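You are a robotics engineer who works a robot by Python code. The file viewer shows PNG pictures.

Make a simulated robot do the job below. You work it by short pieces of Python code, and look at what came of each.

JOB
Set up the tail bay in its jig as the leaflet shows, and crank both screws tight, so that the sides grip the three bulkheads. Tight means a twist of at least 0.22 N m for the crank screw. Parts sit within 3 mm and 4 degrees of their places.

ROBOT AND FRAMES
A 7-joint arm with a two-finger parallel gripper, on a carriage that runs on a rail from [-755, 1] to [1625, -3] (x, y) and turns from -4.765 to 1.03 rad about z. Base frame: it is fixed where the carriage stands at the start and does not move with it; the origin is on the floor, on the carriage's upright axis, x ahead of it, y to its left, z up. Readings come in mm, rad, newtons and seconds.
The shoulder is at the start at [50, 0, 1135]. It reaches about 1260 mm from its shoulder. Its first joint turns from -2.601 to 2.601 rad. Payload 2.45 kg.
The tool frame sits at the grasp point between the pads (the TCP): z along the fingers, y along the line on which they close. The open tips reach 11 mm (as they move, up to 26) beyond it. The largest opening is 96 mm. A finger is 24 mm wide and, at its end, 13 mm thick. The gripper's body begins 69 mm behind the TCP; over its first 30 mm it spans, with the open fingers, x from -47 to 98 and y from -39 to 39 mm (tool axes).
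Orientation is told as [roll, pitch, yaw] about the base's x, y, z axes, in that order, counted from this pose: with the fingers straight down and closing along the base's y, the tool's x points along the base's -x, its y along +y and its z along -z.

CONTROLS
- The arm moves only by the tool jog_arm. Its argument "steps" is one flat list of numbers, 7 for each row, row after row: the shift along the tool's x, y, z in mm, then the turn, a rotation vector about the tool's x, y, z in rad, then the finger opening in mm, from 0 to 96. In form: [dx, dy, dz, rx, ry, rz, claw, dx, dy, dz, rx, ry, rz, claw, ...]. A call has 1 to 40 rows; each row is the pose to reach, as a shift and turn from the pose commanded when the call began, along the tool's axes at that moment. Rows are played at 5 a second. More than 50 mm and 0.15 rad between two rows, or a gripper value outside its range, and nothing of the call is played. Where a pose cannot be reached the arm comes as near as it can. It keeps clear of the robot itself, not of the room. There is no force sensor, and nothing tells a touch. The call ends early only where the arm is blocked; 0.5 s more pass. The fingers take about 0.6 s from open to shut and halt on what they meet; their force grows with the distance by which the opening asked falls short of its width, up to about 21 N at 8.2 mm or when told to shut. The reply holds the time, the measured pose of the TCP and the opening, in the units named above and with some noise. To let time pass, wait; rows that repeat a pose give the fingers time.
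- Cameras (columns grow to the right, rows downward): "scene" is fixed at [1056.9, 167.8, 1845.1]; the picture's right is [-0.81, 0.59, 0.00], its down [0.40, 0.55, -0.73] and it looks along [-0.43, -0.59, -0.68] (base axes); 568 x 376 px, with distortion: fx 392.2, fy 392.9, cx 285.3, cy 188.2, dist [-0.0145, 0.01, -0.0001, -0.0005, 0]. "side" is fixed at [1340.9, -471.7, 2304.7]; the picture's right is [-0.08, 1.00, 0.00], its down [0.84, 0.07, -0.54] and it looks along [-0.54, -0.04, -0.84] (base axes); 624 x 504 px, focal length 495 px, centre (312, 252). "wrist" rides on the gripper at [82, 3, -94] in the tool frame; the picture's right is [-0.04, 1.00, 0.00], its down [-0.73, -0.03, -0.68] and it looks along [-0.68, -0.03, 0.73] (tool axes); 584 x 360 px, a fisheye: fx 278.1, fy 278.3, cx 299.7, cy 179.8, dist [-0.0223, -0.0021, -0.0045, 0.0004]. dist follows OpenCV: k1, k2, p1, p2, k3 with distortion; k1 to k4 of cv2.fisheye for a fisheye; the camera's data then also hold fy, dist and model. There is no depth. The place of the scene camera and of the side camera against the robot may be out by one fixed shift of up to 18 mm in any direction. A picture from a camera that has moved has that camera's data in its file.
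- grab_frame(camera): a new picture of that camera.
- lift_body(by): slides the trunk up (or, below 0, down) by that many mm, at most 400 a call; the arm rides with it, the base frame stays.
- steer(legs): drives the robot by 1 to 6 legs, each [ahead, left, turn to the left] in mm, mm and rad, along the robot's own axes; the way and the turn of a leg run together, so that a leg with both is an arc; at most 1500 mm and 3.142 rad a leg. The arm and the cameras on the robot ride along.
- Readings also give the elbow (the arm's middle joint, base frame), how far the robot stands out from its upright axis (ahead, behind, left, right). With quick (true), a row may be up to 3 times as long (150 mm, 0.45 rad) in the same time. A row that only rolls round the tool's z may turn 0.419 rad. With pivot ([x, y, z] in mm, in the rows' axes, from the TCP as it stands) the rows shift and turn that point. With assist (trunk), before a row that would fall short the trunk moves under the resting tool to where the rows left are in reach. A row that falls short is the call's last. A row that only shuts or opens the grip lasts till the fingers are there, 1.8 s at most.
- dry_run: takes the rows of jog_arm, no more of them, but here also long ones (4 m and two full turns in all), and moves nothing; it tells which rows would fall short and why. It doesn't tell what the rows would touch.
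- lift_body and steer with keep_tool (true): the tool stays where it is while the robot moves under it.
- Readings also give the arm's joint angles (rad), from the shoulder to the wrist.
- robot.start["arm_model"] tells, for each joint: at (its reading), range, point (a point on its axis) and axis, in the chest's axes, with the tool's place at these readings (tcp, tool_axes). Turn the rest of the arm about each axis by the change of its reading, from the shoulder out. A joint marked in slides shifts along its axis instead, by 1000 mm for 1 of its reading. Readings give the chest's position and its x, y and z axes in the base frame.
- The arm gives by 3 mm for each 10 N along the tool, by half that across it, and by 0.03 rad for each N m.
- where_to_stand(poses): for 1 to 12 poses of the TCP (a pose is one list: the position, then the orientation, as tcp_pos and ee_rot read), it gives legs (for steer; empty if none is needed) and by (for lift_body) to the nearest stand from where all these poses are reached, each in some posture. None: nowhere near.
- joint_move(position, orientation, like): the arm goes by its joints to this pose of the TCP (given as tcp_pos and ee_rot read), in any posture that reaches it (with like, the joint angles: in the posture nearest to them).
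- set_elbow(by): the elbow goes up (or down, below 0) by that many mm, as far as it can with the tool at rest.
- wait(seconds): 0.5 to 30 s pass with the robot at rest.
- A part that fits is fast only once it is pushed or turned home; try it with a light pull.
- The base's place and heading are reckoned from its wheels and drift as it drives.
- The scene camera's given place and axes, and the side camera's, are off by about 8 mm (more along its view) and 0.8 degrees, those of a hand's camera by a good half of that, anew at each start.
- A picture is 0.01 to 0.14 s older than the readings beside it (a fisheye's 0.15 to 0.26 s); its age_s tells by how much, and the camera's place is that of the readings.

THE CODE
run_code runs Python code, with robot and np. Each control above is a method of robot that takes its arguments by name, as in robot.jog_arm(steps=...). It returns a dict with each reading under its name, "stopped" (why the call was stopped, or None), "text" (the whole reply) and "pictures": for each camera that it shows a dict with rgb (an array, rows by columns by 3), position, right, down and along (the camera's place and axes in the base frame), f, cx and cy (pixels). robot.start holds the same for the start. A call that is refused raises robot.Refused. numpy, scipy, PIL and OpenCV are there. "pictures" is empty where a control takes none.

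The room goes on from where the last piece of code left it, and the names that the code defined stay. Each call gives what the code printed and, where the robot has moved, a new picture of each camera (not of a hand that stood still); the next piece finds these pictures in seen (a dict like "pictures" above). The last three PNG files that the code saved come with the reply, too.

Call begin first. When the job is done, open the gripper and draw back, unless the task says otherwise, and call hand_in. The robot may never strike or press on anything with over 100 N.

Request:
begin()

```text
The code runs in /workdir/runs/start0.
t: 0.0
tcp_pos: [-252.6, -835.2, 1193.4]
ee_rot: [0.002, 0.001, 0.0]
gripper_width: 96.0
joint angles: [1.918, 1.871, 0.222, 0.248, 0.0, -1.871, -1.918]
elbow: [-219.6, -745.0, 1378.8]
trunk travel left (down, up): [-640.0, 70.0]
robot x, y, heading: [0.5, 0.5, 0.004]
stands out: [1836.0, 965.0, 246.0, 905.0]
chest position: [0.5, -0.3, 1135.3]
chest axes: [[1.0, 0.0, 0.0], [0.0, 1.0, 0.0], [0.0, 0.0, 1.0]]
at 0 s; pictures: scene, wrist, side
```

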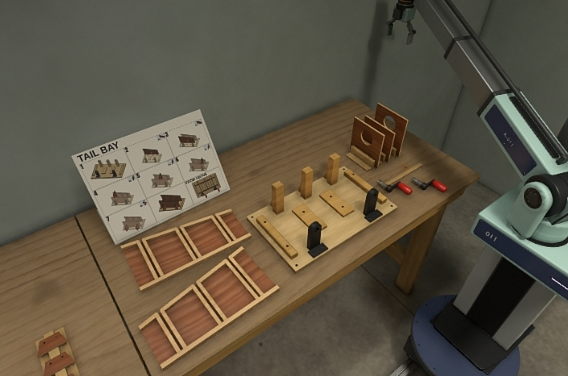

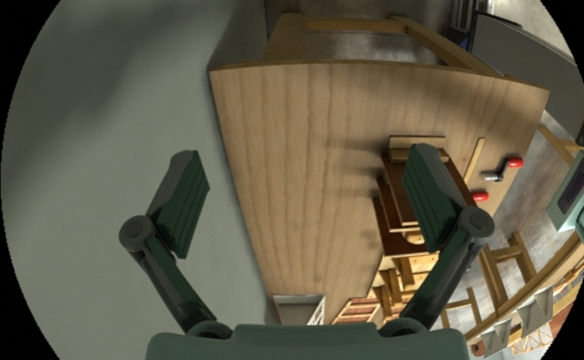

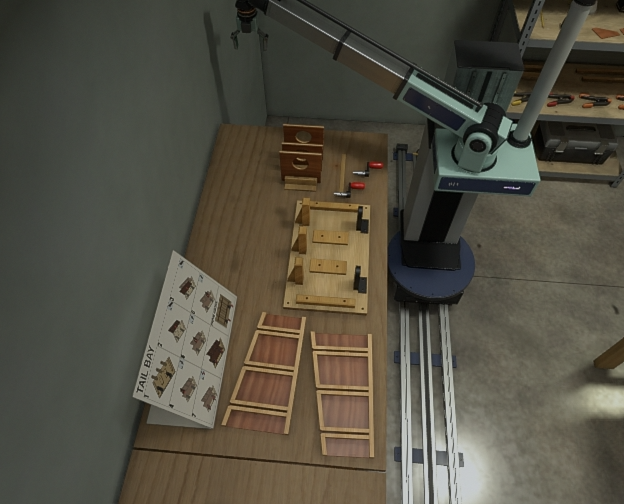

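```python
import cv2, json
from PIL import Image
s=robot.start
for k,v in s.items():
    if k not in('pictures',): print(k, v)
for k,p in s['pictures'].items():
    print(k,{a:(b if a!='rgb' else b.shape) for a,b in p.items()})
def up(rgb,box,f,name):
    x0,y0,x1,y1=box
    im=Image.fromarray(rgb[y0:y1,x0:x1]).resize((int((x1-x0)*f),int((y1-y0)*f)),Image.LANCZOS); im.save(name)
up(s['pictures']['scene']['rgb'],(60,90,250,260),6,'a.png')
up(s['pictures']['scene']['rgb'],(230,90,470,290),5,'b.png')
up(s['pictures']['side']['rgb'],(200,110,400,470),3.5,'c.png')
```

```text
stopped None
text t: 0.0
tcp_pos: [-252.6, -835.2, 1193.4]
ee_rot: [0.002, 0.001, 0.0]
gripper_width: 96.0
joint angles: [1.918, 1.871, 0.222, 0.248, 0.0, -1.871, -1.918]
elbow: [-219.6, -745.0, 1378.8]
trunk travel left (down, up): [-640.0, 70.0]
robot x, y, heading: [0.5, 0.5, 0.004]
stands out: [1836.0, 965.0, 246.0, 905.0]
chest position: [0.5, -0.3, 1135.3]
chest axes: [[1.0, 0.0, 0.0], [0.0, 1.0, 0.0], [0.0, 0.0, 1.0]]
t 0.0
tcp_pos [-252.6, -835.2, 1193.4]
ee_rot [0.002, 0.001, 0.0]
gripper_width 96.0
joint angles [1.918, 1.871, 0.222, 0.248, 0.0, -1.871, -1.918]
elbow [-219.6, -745.0, 1378.8]
trunk travel left (down, up) [-640.0, 70.0]
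robot x, y, heading [0.5, 0.5, 0.004]
stands out [1836.0, 965.0, 246.0, 905.0]
chest position [0.5, -0.3, 1135.3]
chest axes [[1.0, 0.0, 0.0], [0.0, 1.0, 0.0], [0.0, 0.0, 1.0]]
arm_model {'at': [1.91742, 1.87082, 0.22113, 0.24819, 0.0, -1.87082, -1.91742], 'range': [[-2.56563, 2.56563], [0.66323, 2.40855], [0.0, 0.29671], [0.0, 0.29671], [-2.86234, 2.86234], [-2.00713, 2.00713], [-3.00197, 3.00197]], 'point': [[50.0, 0.0, -130.0], [50.0, 0.0, 0.0], [-132.1, -504.2, 165.8], [-219.2, -745.2, 245.1], [-219.2, -745.2, 245.1], [-251.6, -835.1, 274.7], [-251.6, -835.1, 209.7]], 'axis': [[0.0, 0.0, -1.0], [-0.9405, 0.3397, 0.0], [-0.3245, -0.8985, 0.2956], [-0.3245, -0.8985, 0.2956], [-0.3245, -0.8985, 0.2956], [-0.9405, 0.3397, 0.0], [-0.0001, 0.0, -1.0]], 'slides': [False, False, True, True, False, False, False], 'tcp': [-251.6, -835.1, 58.1], 'tool_axes': [[-1.0, 0.0001, 0.0001], [0.0001, 1.0, 0.0], [-0.0001, 0.0, -1.0]]}
scene {'position': array([1056.9,  167.8, 1845.1]), 'right': array([-0.8069,  0.5907,  0.    ]), 'down': array([ 0.4017,  0.5487, -0.7332]), 'along': array([-0.4331, -0.5916, -0.68  ]), 'f': 392.2, 'cx': 285.3, 'cy': 188.2, 'fy': 392.9, 'dist': array([-0.0145,  0.01  , -0.0001, -0.0005,  0.    ]), 'model': 'radial', 'age_s': 0.065, 'rgb': (376, 568, 3)}
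wrist {'position': array([-333. , -830.6, 1287.1]), 'right': array([3.990e-02, 9.992e-01, 1.000e-04]), 'down': array([ 0.7337, -0.0293,  0.6788]), 'along': array([ 0.6784, -0.027 , -0.7342]), 'f': 278.1, 'cx': 299.7, 'cy': 179.8, 'fy': 278.3, 'dist': array([-0.0223, -0.0021, -0.0045,  0.0004]), 'model': 'fisheye', 'age_s': 0.236, 'rgb': (360, 584, 3)}
side {'position': array([1340.9, -471.7, 2304.7]), 'right': array([-0.0814,  0.9967,  0.    ]), 'down': array([ 0.8358,  0.0683, -0.5448]), 'along': array([-0.543 , -0.0443, -0.8386]), 'f': 494.8, 'cx': 312.0, 'cy': 252.0, 'age_s': 0.099, 'rgb': (504, 624, 3)}
at 0 s; pictures: a.png, b.png, c.png
```

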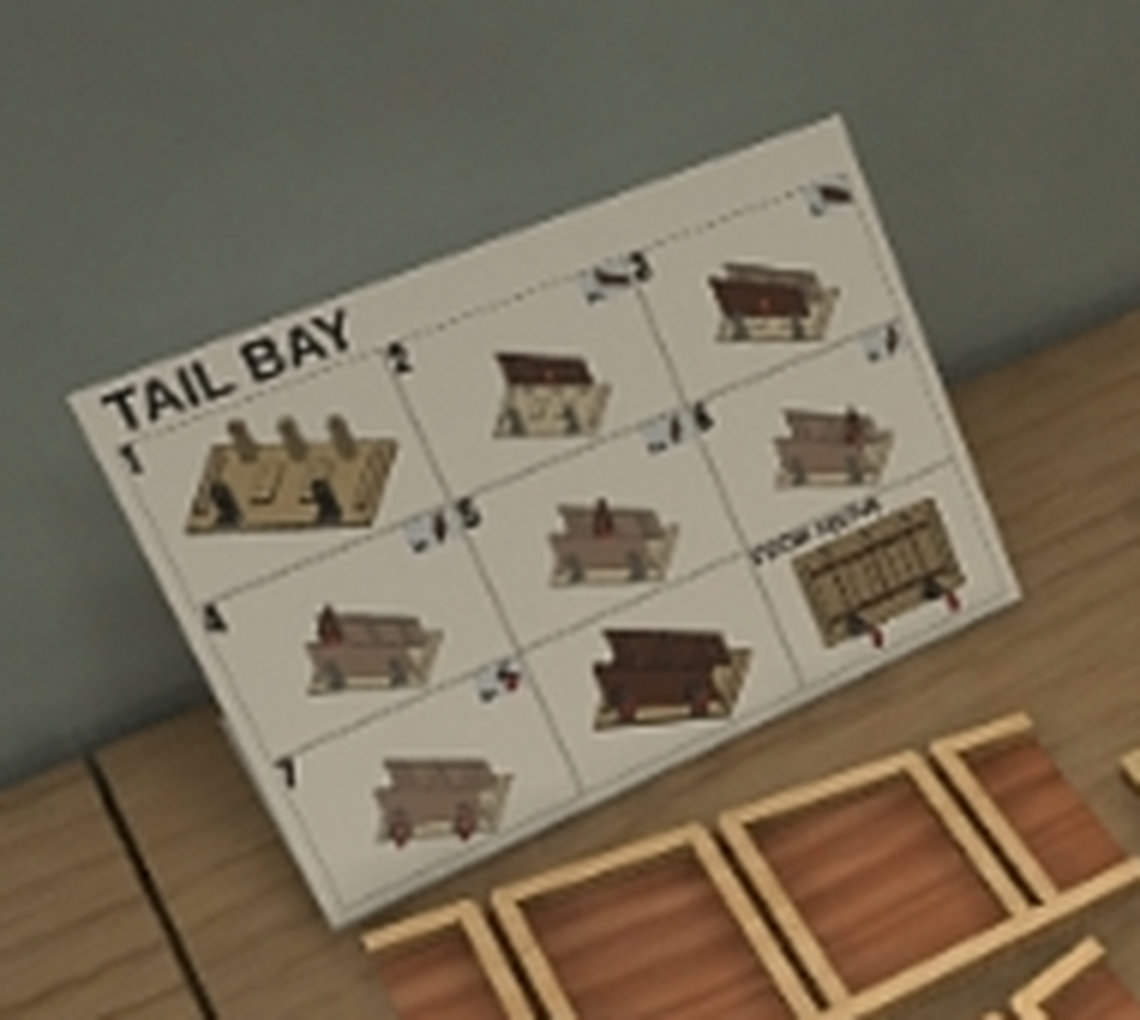

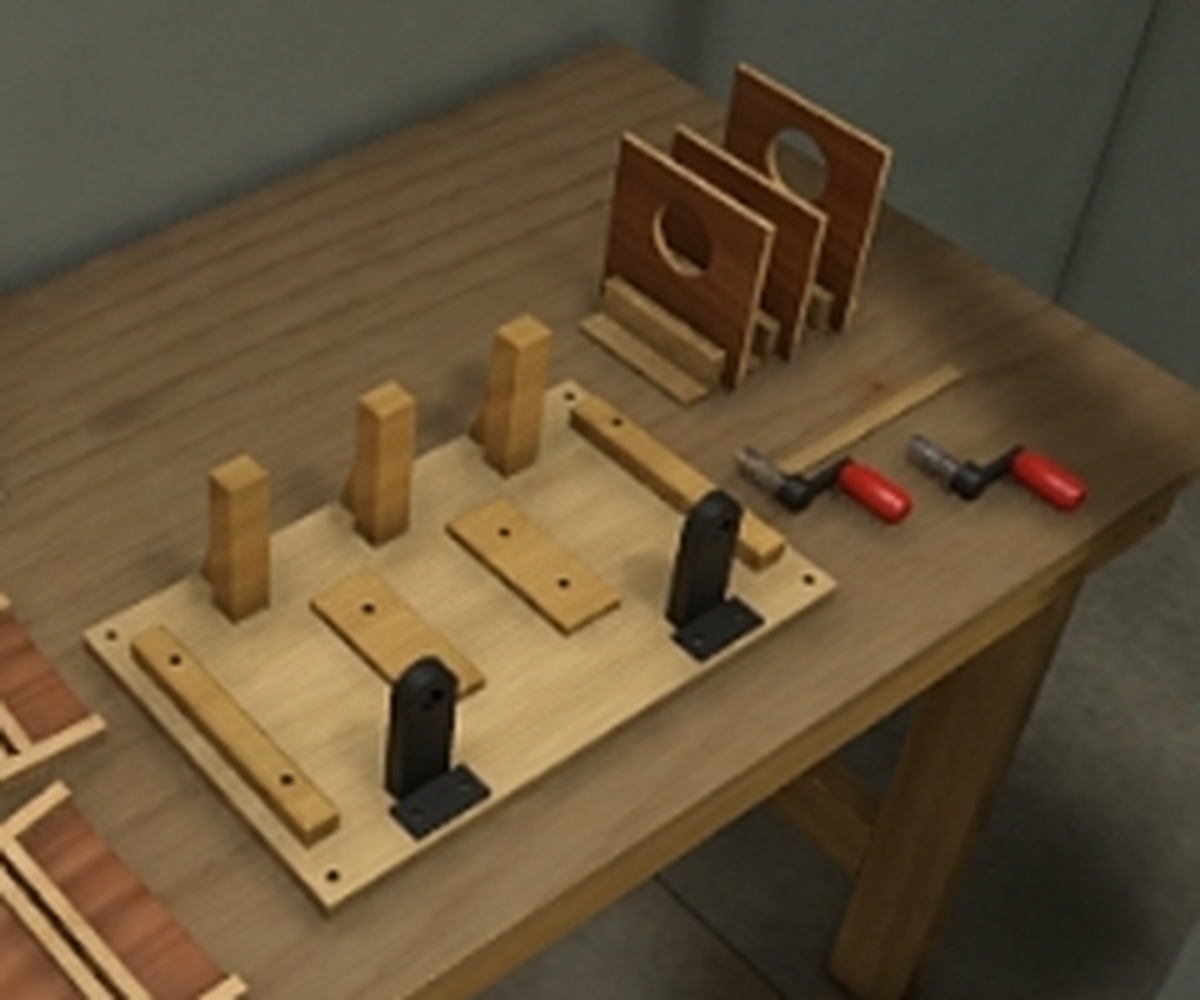

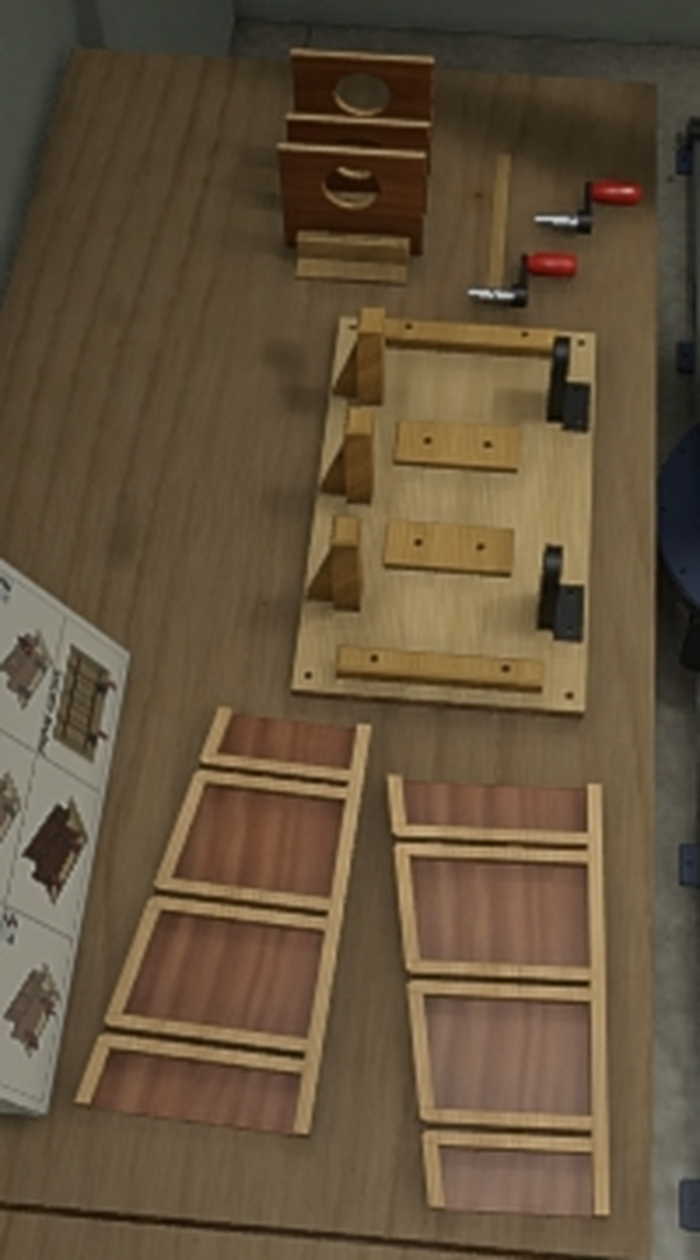

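```python
from scipy.spatial.transform import Rotation as Rot
from scipy.optimize import least_squares
np.set_printoptions(precision=3,suppress=True,linewidth=150)
R0=np.diag([-1.,1,-1])
def rpy2R(r): return Rot.from_euler('xyz',r).as_matrix()@R0
def R2rpy(R): return Rot.from_matrix(R@R0).as_euler('xyz')
def camR(p): return np.array([p['right'],p['down'],p['along']],float).T
def proj(p,X):
    X=np.atleast_2d(np.array(X,float)); c=(X-p['position'])@camR(p)
    m=p.get('model'); fx=p['f']; fy=p.get('fy',fx)
    if m=='fisheye':
        r=np.hypot(c[:,0],c[:,1])+1e-12; th=np.arctan2(r,c[:,2]); k=p['dist']
        td=th*(1+k[0]*th**2+k[1]*th**4+k[2]*th**6+k[3]*th**8)
        x=c[:,0]/r*td; y=c[:,1]/r*td
    else:
        x=c[:,0]/c[:,2]; y=c[:,1]/c[:,2]
        if m=='radial':
            k=p['dist']; r2=x*x+y*y; g=1+k[0]*r2+k[1]*r2**2+k[4]*r2**3
            x,y=x*g+2*k[2]*x*y+k[3]*(r2+2*x*x), y*g+k[2]*(r2+2*y*y)+2*k[3]*x*y
    return np.c_[fx*x+p['cx'],fy*y+p['cy']]
def ray(p,uv):
    uv=np.atleast_2d(np.array(uv,float)); fx=p['f']; fy=p.get('fy',fx)
    x=(uv[:,0]-p['cx'])/fx; y=(uv[:,1]-p['cy'])/fy; m=p.get('model')
    if m=='fisheye':
        td=np.hypot(x,y)+1e-12; th=td.copy(); k=p['dist']
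        for i in range(20): th=td/(1+k[0]*th**2+k[1]*th**4+k[2]*th**6+k[3]*th**8)
        d=np.c_[x/td*np.sin(th),y/td*np.sin(th),np.cos(th)]
    else:
        if m=='radial':
            k=p['dist']; x0,y0=x.copy(),y.copy()
            for i in range(10):
                r2=x*x+y*y; g=1+k[0]*r2+k[1]*r2**2+k[4]*r2**3
                x,y=(x0-2*k[2]*x*y-k[3]*(r2+2*x*x))/g,(y0-k[2]*(r2+2*y*y)-2*k[3]*x*y)/g
        d=np.c_[x,y,np.ones_like(x)]; d/=np.linalg.norm(d,axis=1)[:,None]
    return d@camR(p).T
def tri(obs):
    A=np.zeros((3,3)); b=np.zeros(3)
    for p,uv in obs:
        d=ray(p,uv)[0]; M=np.eye(3)-np.outer(d,d); A+=M; b+=M@p['position']
    X=np.linalg.solve(A,b)
    return X,[float(np.round(np.linalg.norm(proj(p,X)[0]-uv),1)) for p,uv in obs]
def onz(p,uv,z):
    d=ray(p,uv); t=(z-p['position'][2])/d[:,2]; return p['position']+d*t[:,None]
SC=s['pictures']['scene']; SD=s['pictures']['side']
b=lambda x,y:(230+(x+.5)/5-.5,90+(y+.5)/5-.5); c=lambda x,y:(200+(x+.5)/3.5-.5,110+(y+.5)/3.5-.5)
pts={'hole FL':(b(111,635),c(308,675)),'hole NL':(b(332,876),c(569,695)),'hole NR':(b(808,579),c(581,343)),'hole FR':(b(569,396),c(352,326)),
'bh1 far':(b(626,133),c(278,146)),'bh1 near':(b(773,228),c(425,153)),'bh2 far':(b(680,126),c(287,117)),'bh2 near':(b(825,216),c(430,123)),'bh3 far':(b(741,64),c(291,51)),'bh3 near':(b(891,150),c(433,60)),
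'tablecorner':(b(610,38),c(75,48)),'red1':(b(876,490),c(551,264)),'red2':(b(1048,478),c(615,192)),'post1':(b(238,468),c(346,524)),'post3':(b(523,328),c(372,314)),'br1':(b(428,660),c(553,549)),'br2':(b(716,494),c(562,340))}
for k,(u,v) in pts.items(): print(k,*tri([(SC,u),(SD,v)]))
for k,u,v in [('leafTL',(71,156),(134,398)),('leafTR',(200,109),(174,251)),('leafBR',(230,190),(237,296)),('leafBL',(116,245),(213,428))]: print(k,*tri([(SC,u),(SD,v)]))
```

```text
hole FL [ 626.784 -607.573  900.637] [0.5, 0.5]
hole NL [ 625.242 -370.892  897.091] [0.7, 0.7]
hole NR [ 225.752 -369.161  905.469] [1.1, 1.0]
hole FR [ 225.714 -605.056  906.996] [0.6, 0.6]
bh1 far [ 115.403 -686.277 1049.821] [1.1, 1.2]
bh1 near [ 112.669 -539.685 1047.805] [0.8, 0.8]
bh2 far [  59.419 -684.258 1035.527] [1.2, 1.3]
bh2 near [  58.561 -538.129 1036.199] [0.9, 0.9]
bh3 far [  -1.191 -685.556 1067.745] [1.1, 1.1]
bh3 near [  -2.231 -539.384 1066.524] [1.3, 1.3]
tablecorner [-150.923 -961.639  912.916] [0.5, 0.6]
red1 [ 119.399 -402.817  903.026] [1.2, 1.2]
red2 [  14.761 -336.683  906.972] [1.2, 1.1]
post1 [ 542.241 -578.249 1025.559] [0.1, 0.1]
post3 [ 308.971 -576.006 1029.043] [0.2, 0.2]
br1 [ 539.003 -396.281 1006.075] [0.8, 0.7]
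br2 [ 308.003 -394.993 1010.091] [0.8, 0.8]
leafTL [1030.396 -915.796 1145.488] [0.2, 0.3]
leafTR [ 617.18  -917.237 1148.79 ] [0.8, 1.0]
leafBR [ 612.054 -774.099  887.774] [0.0, 0.0]
leafBL [1024.726 -774.368  880.162] [0.1, 0.1]
at 0 s; pictures: none, as the robot has not moved
```

```python
ST={'r':robot.start,'g':96.}
def upd(r):
    ST['r']=r; return r
def pose(r=None):
    r=r or ST['r']; return np.array(r['tcp_pos'],float),rpy2R(r['ee_rot'])
def show(r=None):
    r=r or ST['r']; print('t',r['t'],'tcp',r['tcp_pos'],'rot',r['ee_rot'],'w',r['gripper_width'],'q',r['joint angles'],'base',r['robot x, y, heading'],'chest z',r['chest position'][2],'stop',r['stopped'])
def mkrows(P0,Ra,wps,step=30,astep=0.1,g=None):
    rows=[]; p,R=P0,Ra
    for wp in wps:
        P1,R1=np.array(wp[0],float),wp[1]; gg=wp[2] if len(wp)>2 else (ST['g'] if g is None else g)
        rv=Rot.from_matrix(R.T@R1).as_rotvec()
        n=max(1,int(np.ceil(np.linalg.norm(P1-p)/step)),int(np.ceil(np.linalg.norm(rv)/astep)))
        for i in range(1,n+1):
            rows.append((p+(P1-p)*i/n,R@Rot.from_rotvec(rv*i/n).as_matrix(),gg))
        p,R=P1,R1
    return rows
def rel(P0,Ra,rows):
    out=[]
    for p,R,g in rows: out+=list(Ra.T@(p-P0))+list(Rot.from_matrix(Ra.T@R).as_rotvec())+[g]
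    return [float(x) for x in out]
CMD={'P':None,'R':None}
def sync():
    CMD['P'],CMD['R']=pose()
sync()
def path(wps,step=30,astep=0.1,g=None,**kw):
    if g is not None: ST['g']=g
    rows=mkrows(CMD['P'],CMD['R'],wps,step,astep)
    while rows:
        ch,rows=rows[:40],rows[40:]
        r=upd(robot.jog_arm(steps=rel(CMD['P'],CMD['R'],ch),**kw))
        ST['g']=ch[-1][2]
        if r['stopped']:
            print('STOPPED',r['text']); sync(); return r
        CMD['P'],CMD['R']=ch[-1][0],ch[-1][1]
    return r
def move(P=None,R=None,**kw):
    return path([(CMD['P'] if P is None else P,CMD['R'] if R is None else R)],**kw)
def err():
    P,R=pose(); return P-CMD['P'],Rot.from_matrix(R@CMD['R'].T).as_rotvec()
def dry(wps):
    rows=mkrows(CMD['P'],CMD['R'],wps,100,0.3)
    print(robot.dry_run(steps=rel(CMD['P'],CMD['R'],rows))['text'])
def grab(c):
    r=robot.grab_frame(camera=c); return r['pictures'][c]
r=move([-250,-620,1260],rpy2R([0,0,-np.pi/2]))
print(r['text']); print(err()); print(r['pictures'].keys())
```

```text
t: 3.9
tcp_pos: [-248.7, -621.3, 1256.9]
ee_rot: [-0.007, -0.014, -1.573]
gripper_width: 96.0
joint angles: [2.019, 2.03, 0.14, 0.166, 0.0, -2.012, -0.449]
elbow: [-207.2, -537.0, 1427.3]
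joints allow a turn about the tool's z of: [0.0, 0.0]
trunk travel left (down, up): [-640.0, 70.0]
robot x, y, heading: [0.5, 0.5, 0.004]
stands out: [1836.0, 965.0, 246.0, 668.0]
chest position: [0.5, -0.3, 1135.2]
chest axes: [[1.0, 0.0, 0.0], [0.0, 1.0, 0.0], [0.0, 0.0, 1.0]]
(array([ 1.3, -1.3, -3.1]), array([-0.014,  0.007, -0.002]))
dict_keys([])
at 4 s; pictures: scene, wrist, side
```

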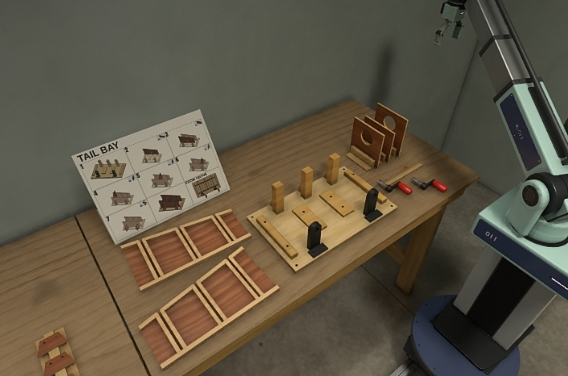

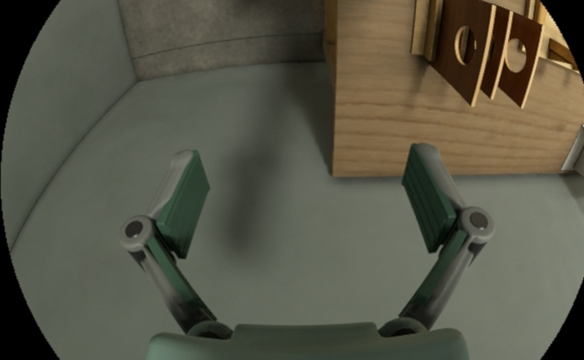

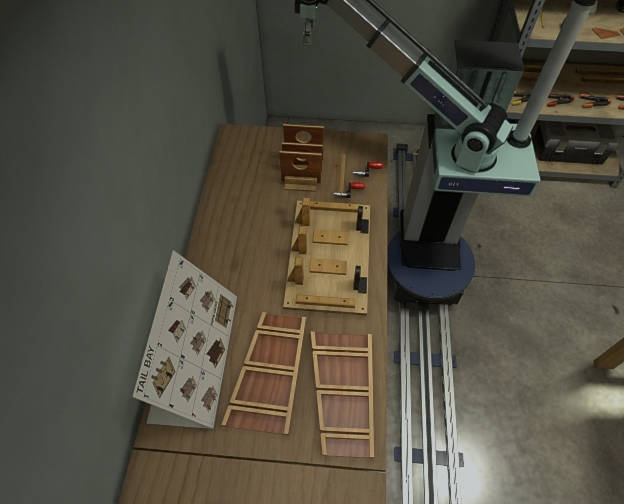

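```python
r=upd(robot.lift_body(by=70)); show(); sync()
Rv=rpy2R([0,0,-np.pi/2])
r=move([-100,-680,1230],Rv); show()
r=move([400,-680,1230],Rv); show()
print(robot.where_to_stand(poses=[[820,-680,1100,-0.2,0,-1.571]])['text'])
```

```text
t 5.3 tcp [-249.1, -621.4, 1326.5] rot [-0.007, -0.012, -1.571] w 96.0 q [2.019, 2.026, 0.14, 0.164, 0.0, -2.011, -0.45] base [0.5, 0.5, 0.004] chest z 1205.6 stop None
t 7.1 tcp [-99.5, -679.0, 1230.4] rot [-0.001, -0.007, -1.57] w 96.0 q [1.787, 1.906, 0.126, 0.15, 0.0, -1.897, -0.216] base [0.5, 0.5, 0.004] chest z 1205.3 stop None
t 11.0 tcp [397.6, -680.5, 1230.1] rot [-0.001, -0.008, -1.57] w 96.0 q [1.096, 1.876, 0.159, 0.18, -0.005, -1.869, 0.475] base [0.5, 0.5, 0.004] chest z 1205.3 stop None
legs: [[376.6, -0.6, 0.0]]
by: 0.0
at 11 s; pictures: scene, wrist, side
```

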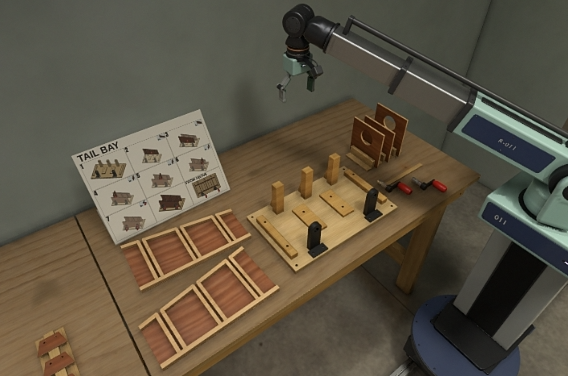

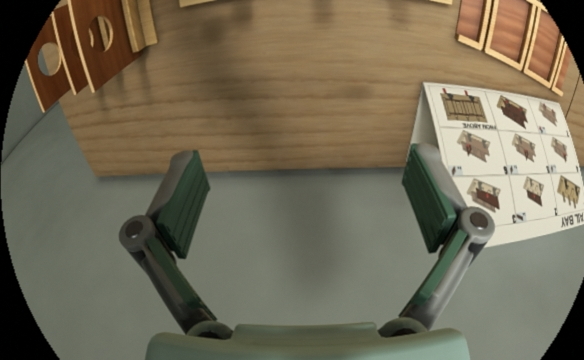

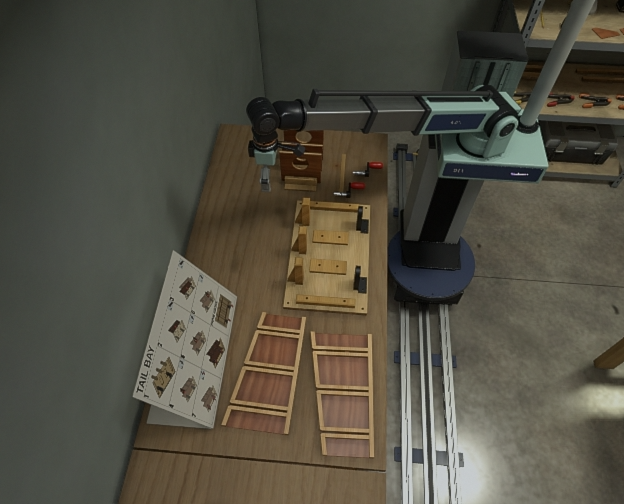

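```python
r=upd(robot.steer(legs=[[450,0,0]])); show(); sync()
def Rx(a): return Rot.from_rotvec([a,0,0]).as_matrix()
def Ry(a): return Rot.from_rotvec([0,a,0]).as_matrix()
def Rz(a): return Rot.from_rotvec([0,0,a]).as_matrix()
Rl=Rx(-0.65)@Rv
dry([([820,-700,1100],Rl)])
r=move([820,-700,1100],Rl); show()
def rect(p,O,U,V,w,h,sc,name=None,interp=cv2.INTER_CUBIC):
    O,U,V=[np.array(a,float) for a in (O,U,V)]
    jj,ii=np.meshgrid(np.arange(int(w*sc)),np.arange(int(h*sc)))
    X=O+jj.reshape(-1,1)/sc*U+ii.reshape(-1,1)/sc*V
    uv=proj(p,X).astype(np.float32)
    im=cv2.remap(p['rgb'],uv[:,0].reshape(jj.shape),uv[:,1].reshape(jj.shape),interp)
    if name: Image.fromarray(im).save(name)
    return im
LO=np.array([1040,-922,1156.]); LU=np.array([-1,0,0.]); LV=np.array([0,0.478,-0.878])
p=grab('wrist'); rect(p,LO,LU,LV,440,330,2.5,'a.png')
```

```text
t 13.8 tcp [836.6, -681.9, 1229.6] rot [0.0, -0.009, -1.58] w 96.0 q [1.096, 1.876, 0.159, 0.18, -0.005, -1.868, 0.473] base [446.5, -1.4, -0.009] chest z 1206.0 stop None
every row is in reach
t 16.6 tcp [820.4, -702.4, 1100.6] rot [-0.006, -0.65, -1.564] w 96.0 q [1.044, 1.67, 0.089, 0.11, -0.344, -1.112, 0.579] base [447.0, -1.4, -0.009] chest z 1205.8 stop None
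at 17 s; pictures: scene, wrist, side, a.png
```

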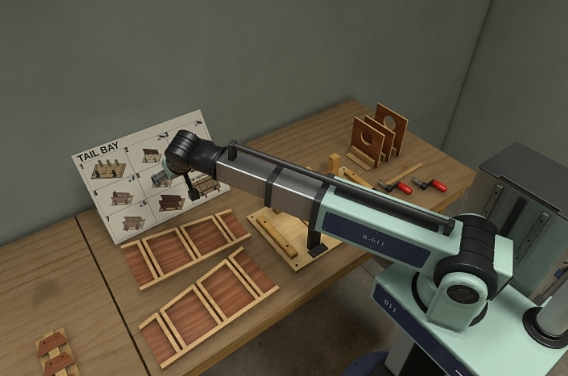

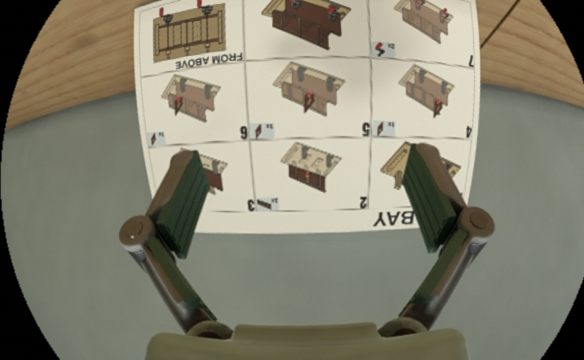

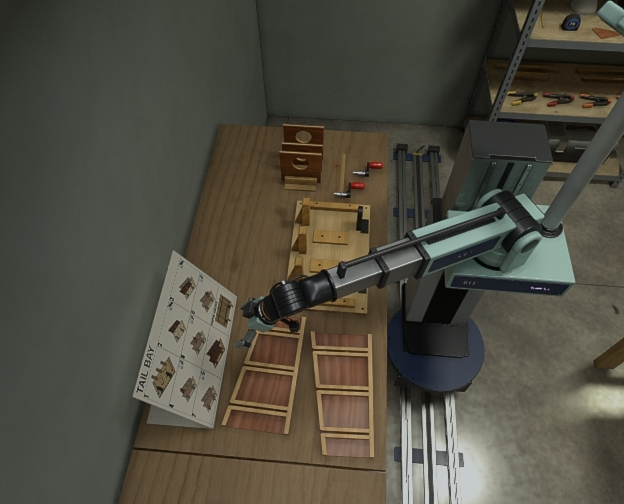

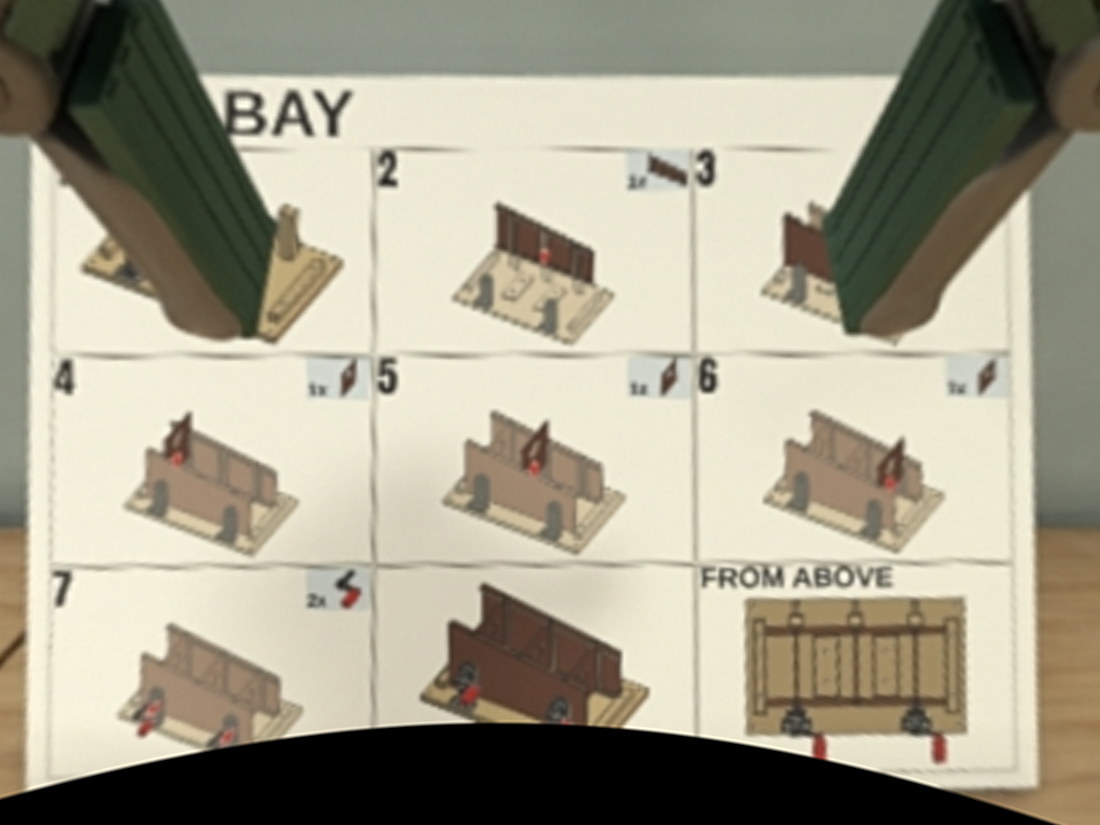

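```python
CAMT=np.array([82,3,-94.])
nL=np.array([0,.878,.478])
pan={}
def leaf(i,j,d=175):
    u=[85,213,342][j]; v=[100,184,268][i]
    C=LO+u*LU+v*LV+nL*d
    move(C-Rl@CAMT,Rl); robot.wait(seconds=0.5)
    p=grab('wrist'); 
    pan[i,j]=p
    return rect(p,LO+(u-75)*LU+(v-55)*LV,LU,LV,150,110,4)
ims={}
for i,j in [(0,0),(0,1),(0,2),(1,2),(1,1),(1,0),(2,0),(2,1),(2,2)]:
    ims[i,j]=leaf(i,j)
for i in range(3):
    Image.fromarray(np.hstack([ims[i,j] for j in range(3)])).save('abc'[i]+'.png')
move([820,-650,1150],Rl); show()
```

```text
t 36.5 tcp [818.5, -651.6, 1150.4] rot [-0.004, -0.649, -1.565] w 96.0 q [1.005, 1.758, 0.075, 0.089, -0.353, -1.208, 0.588] base [447.0, -1.4, -0.009] chest z 1205.8 stop None
at 37 s; pictures: scene, wrist, side, a.png, b.png, c.png
```

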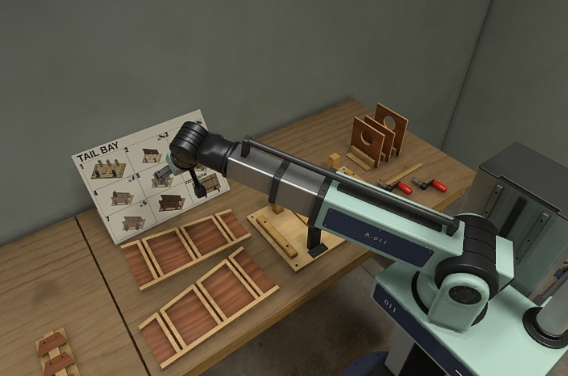

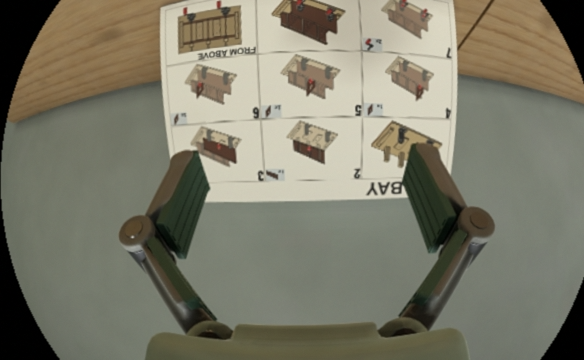

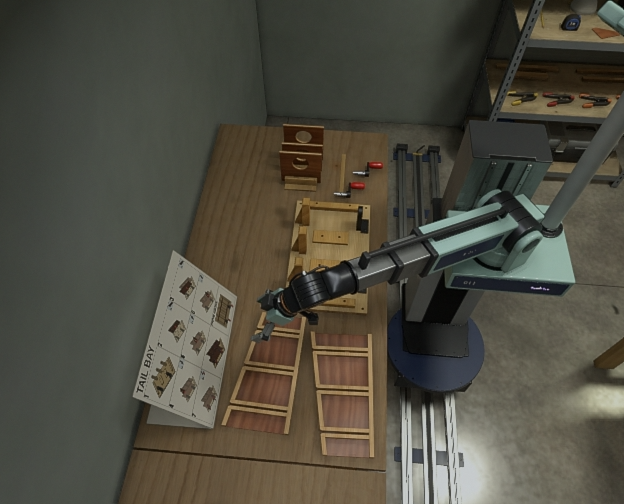

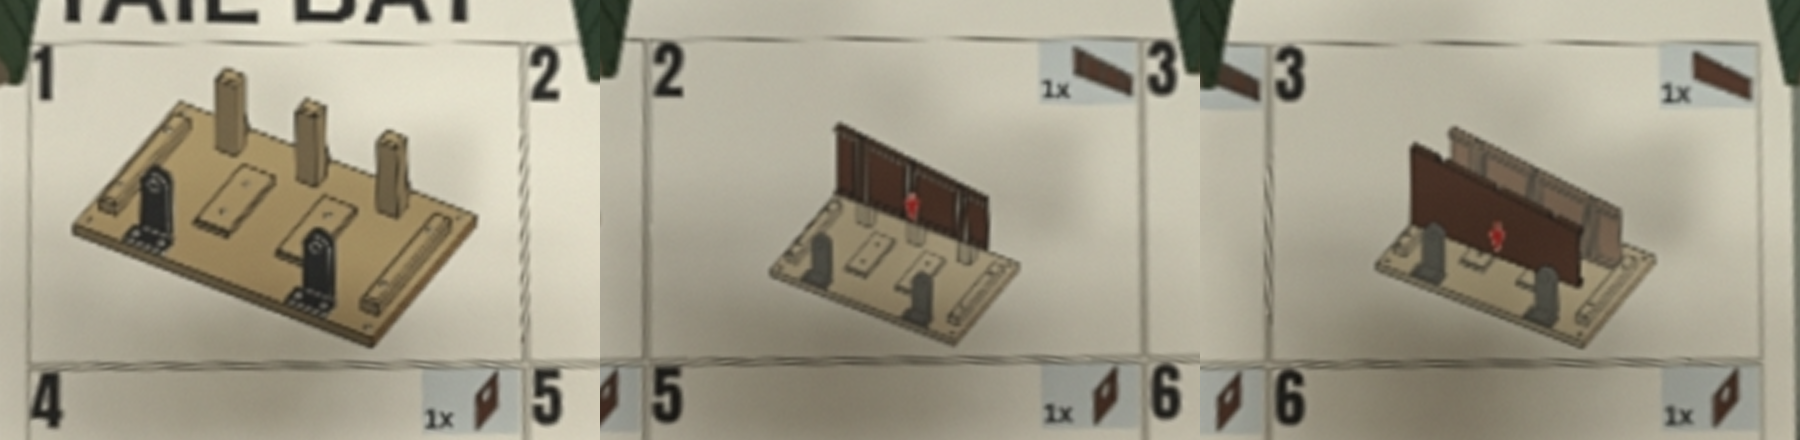

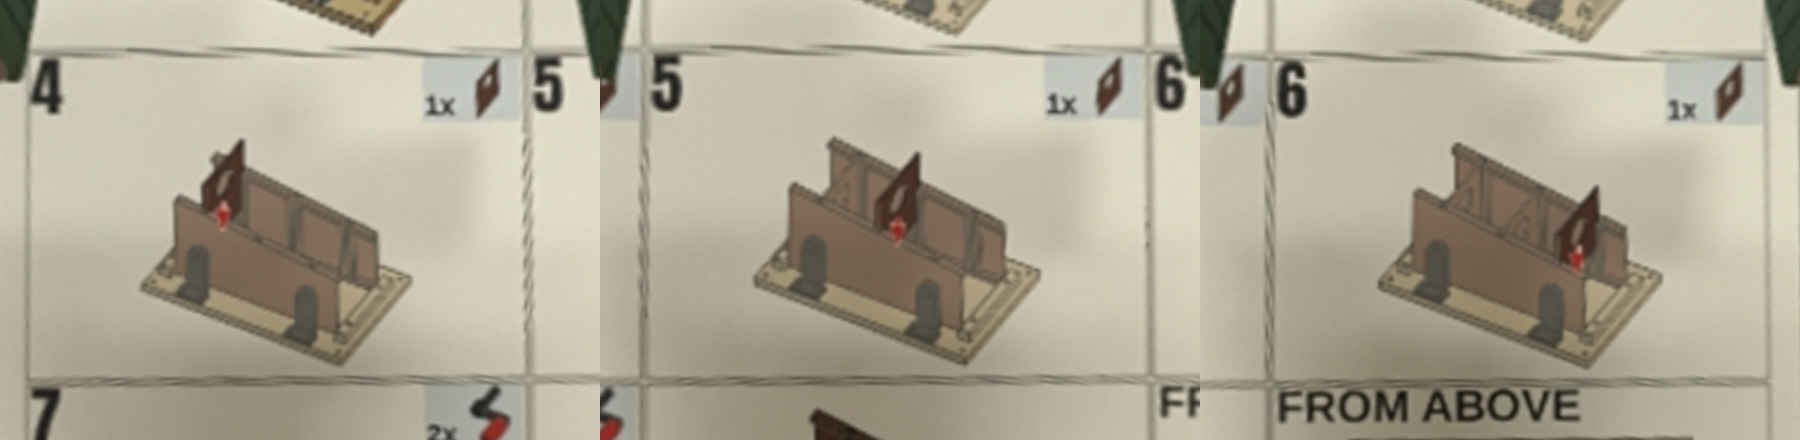

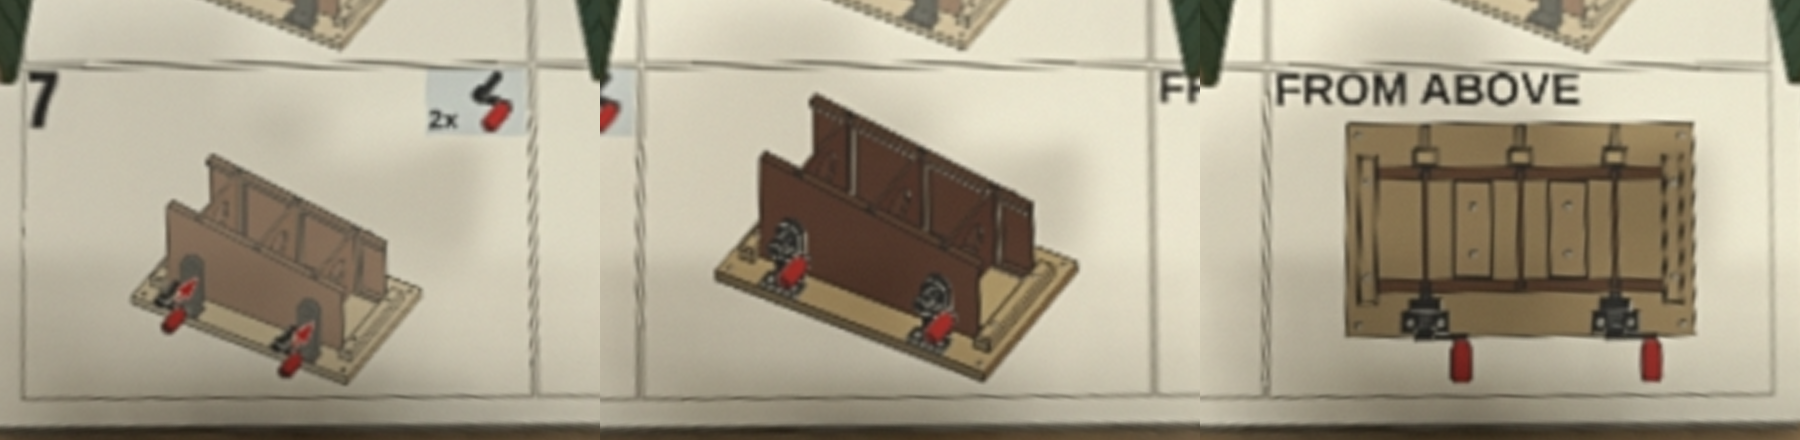

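```python
r=robot.grab_frame(camera='wrist'); print(r['text']); print(r.keys())
SN={}
def snap(name=None,n=4,wait=0.5):
    if wait: upd(robot.wait(seconds=wait))
    rs=[robot.grab_frame(camera='wrist') for i in range(n)]
    p=dict(rs[-1]['pictures']['wrist'])
    p['rgb']=np.mean([q['pictures']['wrist']['rgb'] for q in rs],0).round().astype(np.uint8)
    p['all']=[{k:v for k,v in q['pictures']['wrist'].items() if k!='rgb'} for q in rs]
    p['rs']=[{k:v for k,v in q.items() if k not in('pictures','text')} for q in rs]
    if name: SN[name]=p
    return p
p=snap()
for a in p['all']: print(a['position'],a['right'],a['along'])
print(p['rs'])
for i in range(5): show(robot.wait(seconds=0.5))
```

```text
taken
dict_keys(['stopped', 'text', 'taken', 'pictures'])
[ 822.5 -529.8 1174.3] [ 0.999 -0.028  0.02 ] [-0.024 -0.985 -0.173]
[ 822.5 -529.8 1174.3] [ 0.999 -0.028  0.02 ] [-0.024 -0.985 -0.173]
[ 822.5 -529.8 1174.3] [ 0.999 -0.028  0.02 ] [-0.024 -0.985 -0.173]
[ 822.5 -529.8 1174.3] [ 0.999 -0.028  0.02 ] [-0.024 -0.985 -0.173]
[{'stopped': None, 'taken': ''}, {'stopped': None, 'taken': ''}, {'stopped': None, 'taken': ''}, {'stopped': None, 'taken': ''}]
t 37.5 tcp [818.5, -651.6, 1150.2] rot [-0.004, -0.649, -1.565] w 96.0 q [1.005, 1.758, 0.075, 0.089, -0.351, -1.206, 0.586] base [447.0, -1.4, -0.009] chest z 1205.8 stop None
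t 38.0 tcp [818.5, -651.6, 1150.2] rot [-0.004, -0.649, -1.565] w 96.0 q [1.005, 1.758, 0.075, 0.089, -0.351, -1.206, 0.586] base [447.0, -1.4, -0.009] chest z 1205.8 stop None
t 38.5 tcp [818.5, -651.6, 1150.2] rot [-0.004, -0.649, -1.565] w 96.0 q [1.005, 1.758, 0.075, 0.089, -0.351, -1.206, 0.586] base [447.0, -1.4, -0.009] chest z 1205.8 stop None
t 39.1 tcp [818.5, -651.6, 1150.2] rot [-0.004, -0.649, -1.565] w 96.0 q [1.005, 1.758, 0.075, 0.089, -0.351, -1.206, 0.586] base [447.0, -1.4, -0.009] chest z 1205.8 stop None
t 39.6 tcp [818.5, -651.6, 1150.2] rot [-0.004, -0.649, -1.565] w 96.0 q [1.005, 1.758, 0.075, 0.089, -0.351, -1.206, 0.586] base [447.0, -1.4, -0.009] chest z 1205.8 stop None
at 40 s; pictures: scene, wrist, side
```

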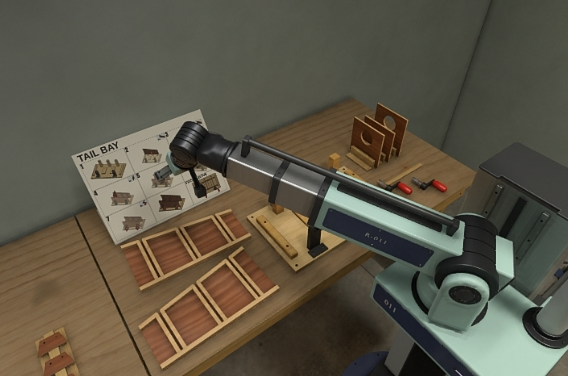

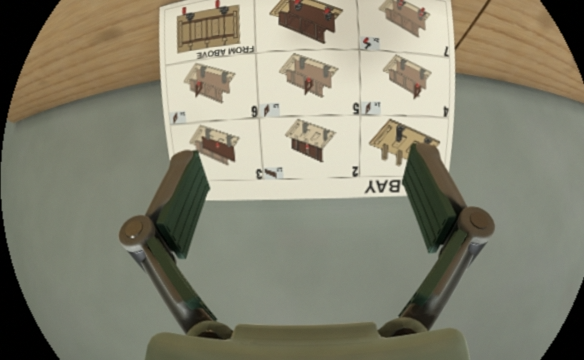

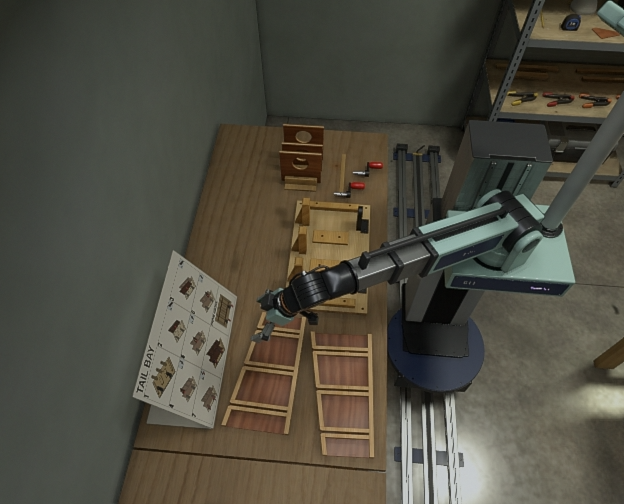

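```python
def snap(name=None,n=2,wait=0.5):
    r=upd(robot.wait(seconds=wait))
    rs=[robot.grab_frame(camera='wrist') for i in range(n)]
    p=dict(rs[-1]['pictures']['wrist'])
    p['rgb']=np.mean([q['pictures']['wrist']['rgb'] for q in rs],0).round().astype(np.uint8)
    p['P'],p['R']=pose(r); p['q']=r['joint angles']; p['cmd']=(CMD['P'].copy(),CMD['R'].copy()); p['base']=r['robot x, y, heading']; p['w']=r['gripper_width']
    p['pos0']=p['position'].copy(); p['R0']=camR(p)
    if name: SN[name]=p
    return p
def big(p,name,f=2,box=None):
    rgb=p['rgb']
    if box is None: box=(0,0,rgb.shape[1],rgb.shape[0])
    up(rgb,box,f,name)
D=lambda yaw: rpy2R([0,0,yaw])
move([860,-520,1100],D(-np.pi/2)); big(snap('s1'),'a.png'); show()
move([860,-400,1050],D(-np.pi/2)); big(snap('s2'),'b.png'); show()
move([760,-540,1080],D(0)); big(snap('s3'),'c.png'); show()
for k in ['s1','s2','s3']:
    p=SN[k]; print(p['R'].T@(p['position']-p['P']), (p['R'].T@camR(p)).T.ravel())
```

```text
t 41.9 tcp [860.4, -521.2, 1097.4] rot [0.004, -0.002, -1.57] w 96.0 q [0.951, 1.74, 0.086, 0.099, 0.002, -1.737, 0.611] base [447.0, -1.4, -0.009] chest z 1205.8 stop None
t 43.9 tcp [859.4, -400.8, 1050.2] rot [0.004, -0.002, -1.571] w 96.0 q [0.826, 1.682, 0.035, 0.049, 0.002, -1.677, 0.738] base [447.0, -1.4, -0.009] chest z 1205.8 stop None
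t 48.1 tcp [760.8, -541.1, 1079.4] rot [-0.002, 0.0, 0.003] w 96.0 q [1.105, 1.719, 0.068, 0.08, 0.0, -1.717, -1.115] base [447.0, -1.4, -0.009] chest z 1205.8 stop None
[ 82.309   3.243 -94.353] [-0.039  0.999  0.002 -0.733 -0.027 -0.679 -0.679 -0.028  0.734]
[ 81.612   4.46  -94.246] [-0.04   0.999  0.    -0.733 -0.029 -0.68  -0.68  -0.028  0.733]
[ 81.789   3.558 -93.907] [-0.043  0.999 -0.002 -0.733 -0.033 -0.679 -0.679 -0.028  0.734]
at 48 s; pictures: scene, wrist, side, a.png, b.png, c.png
```

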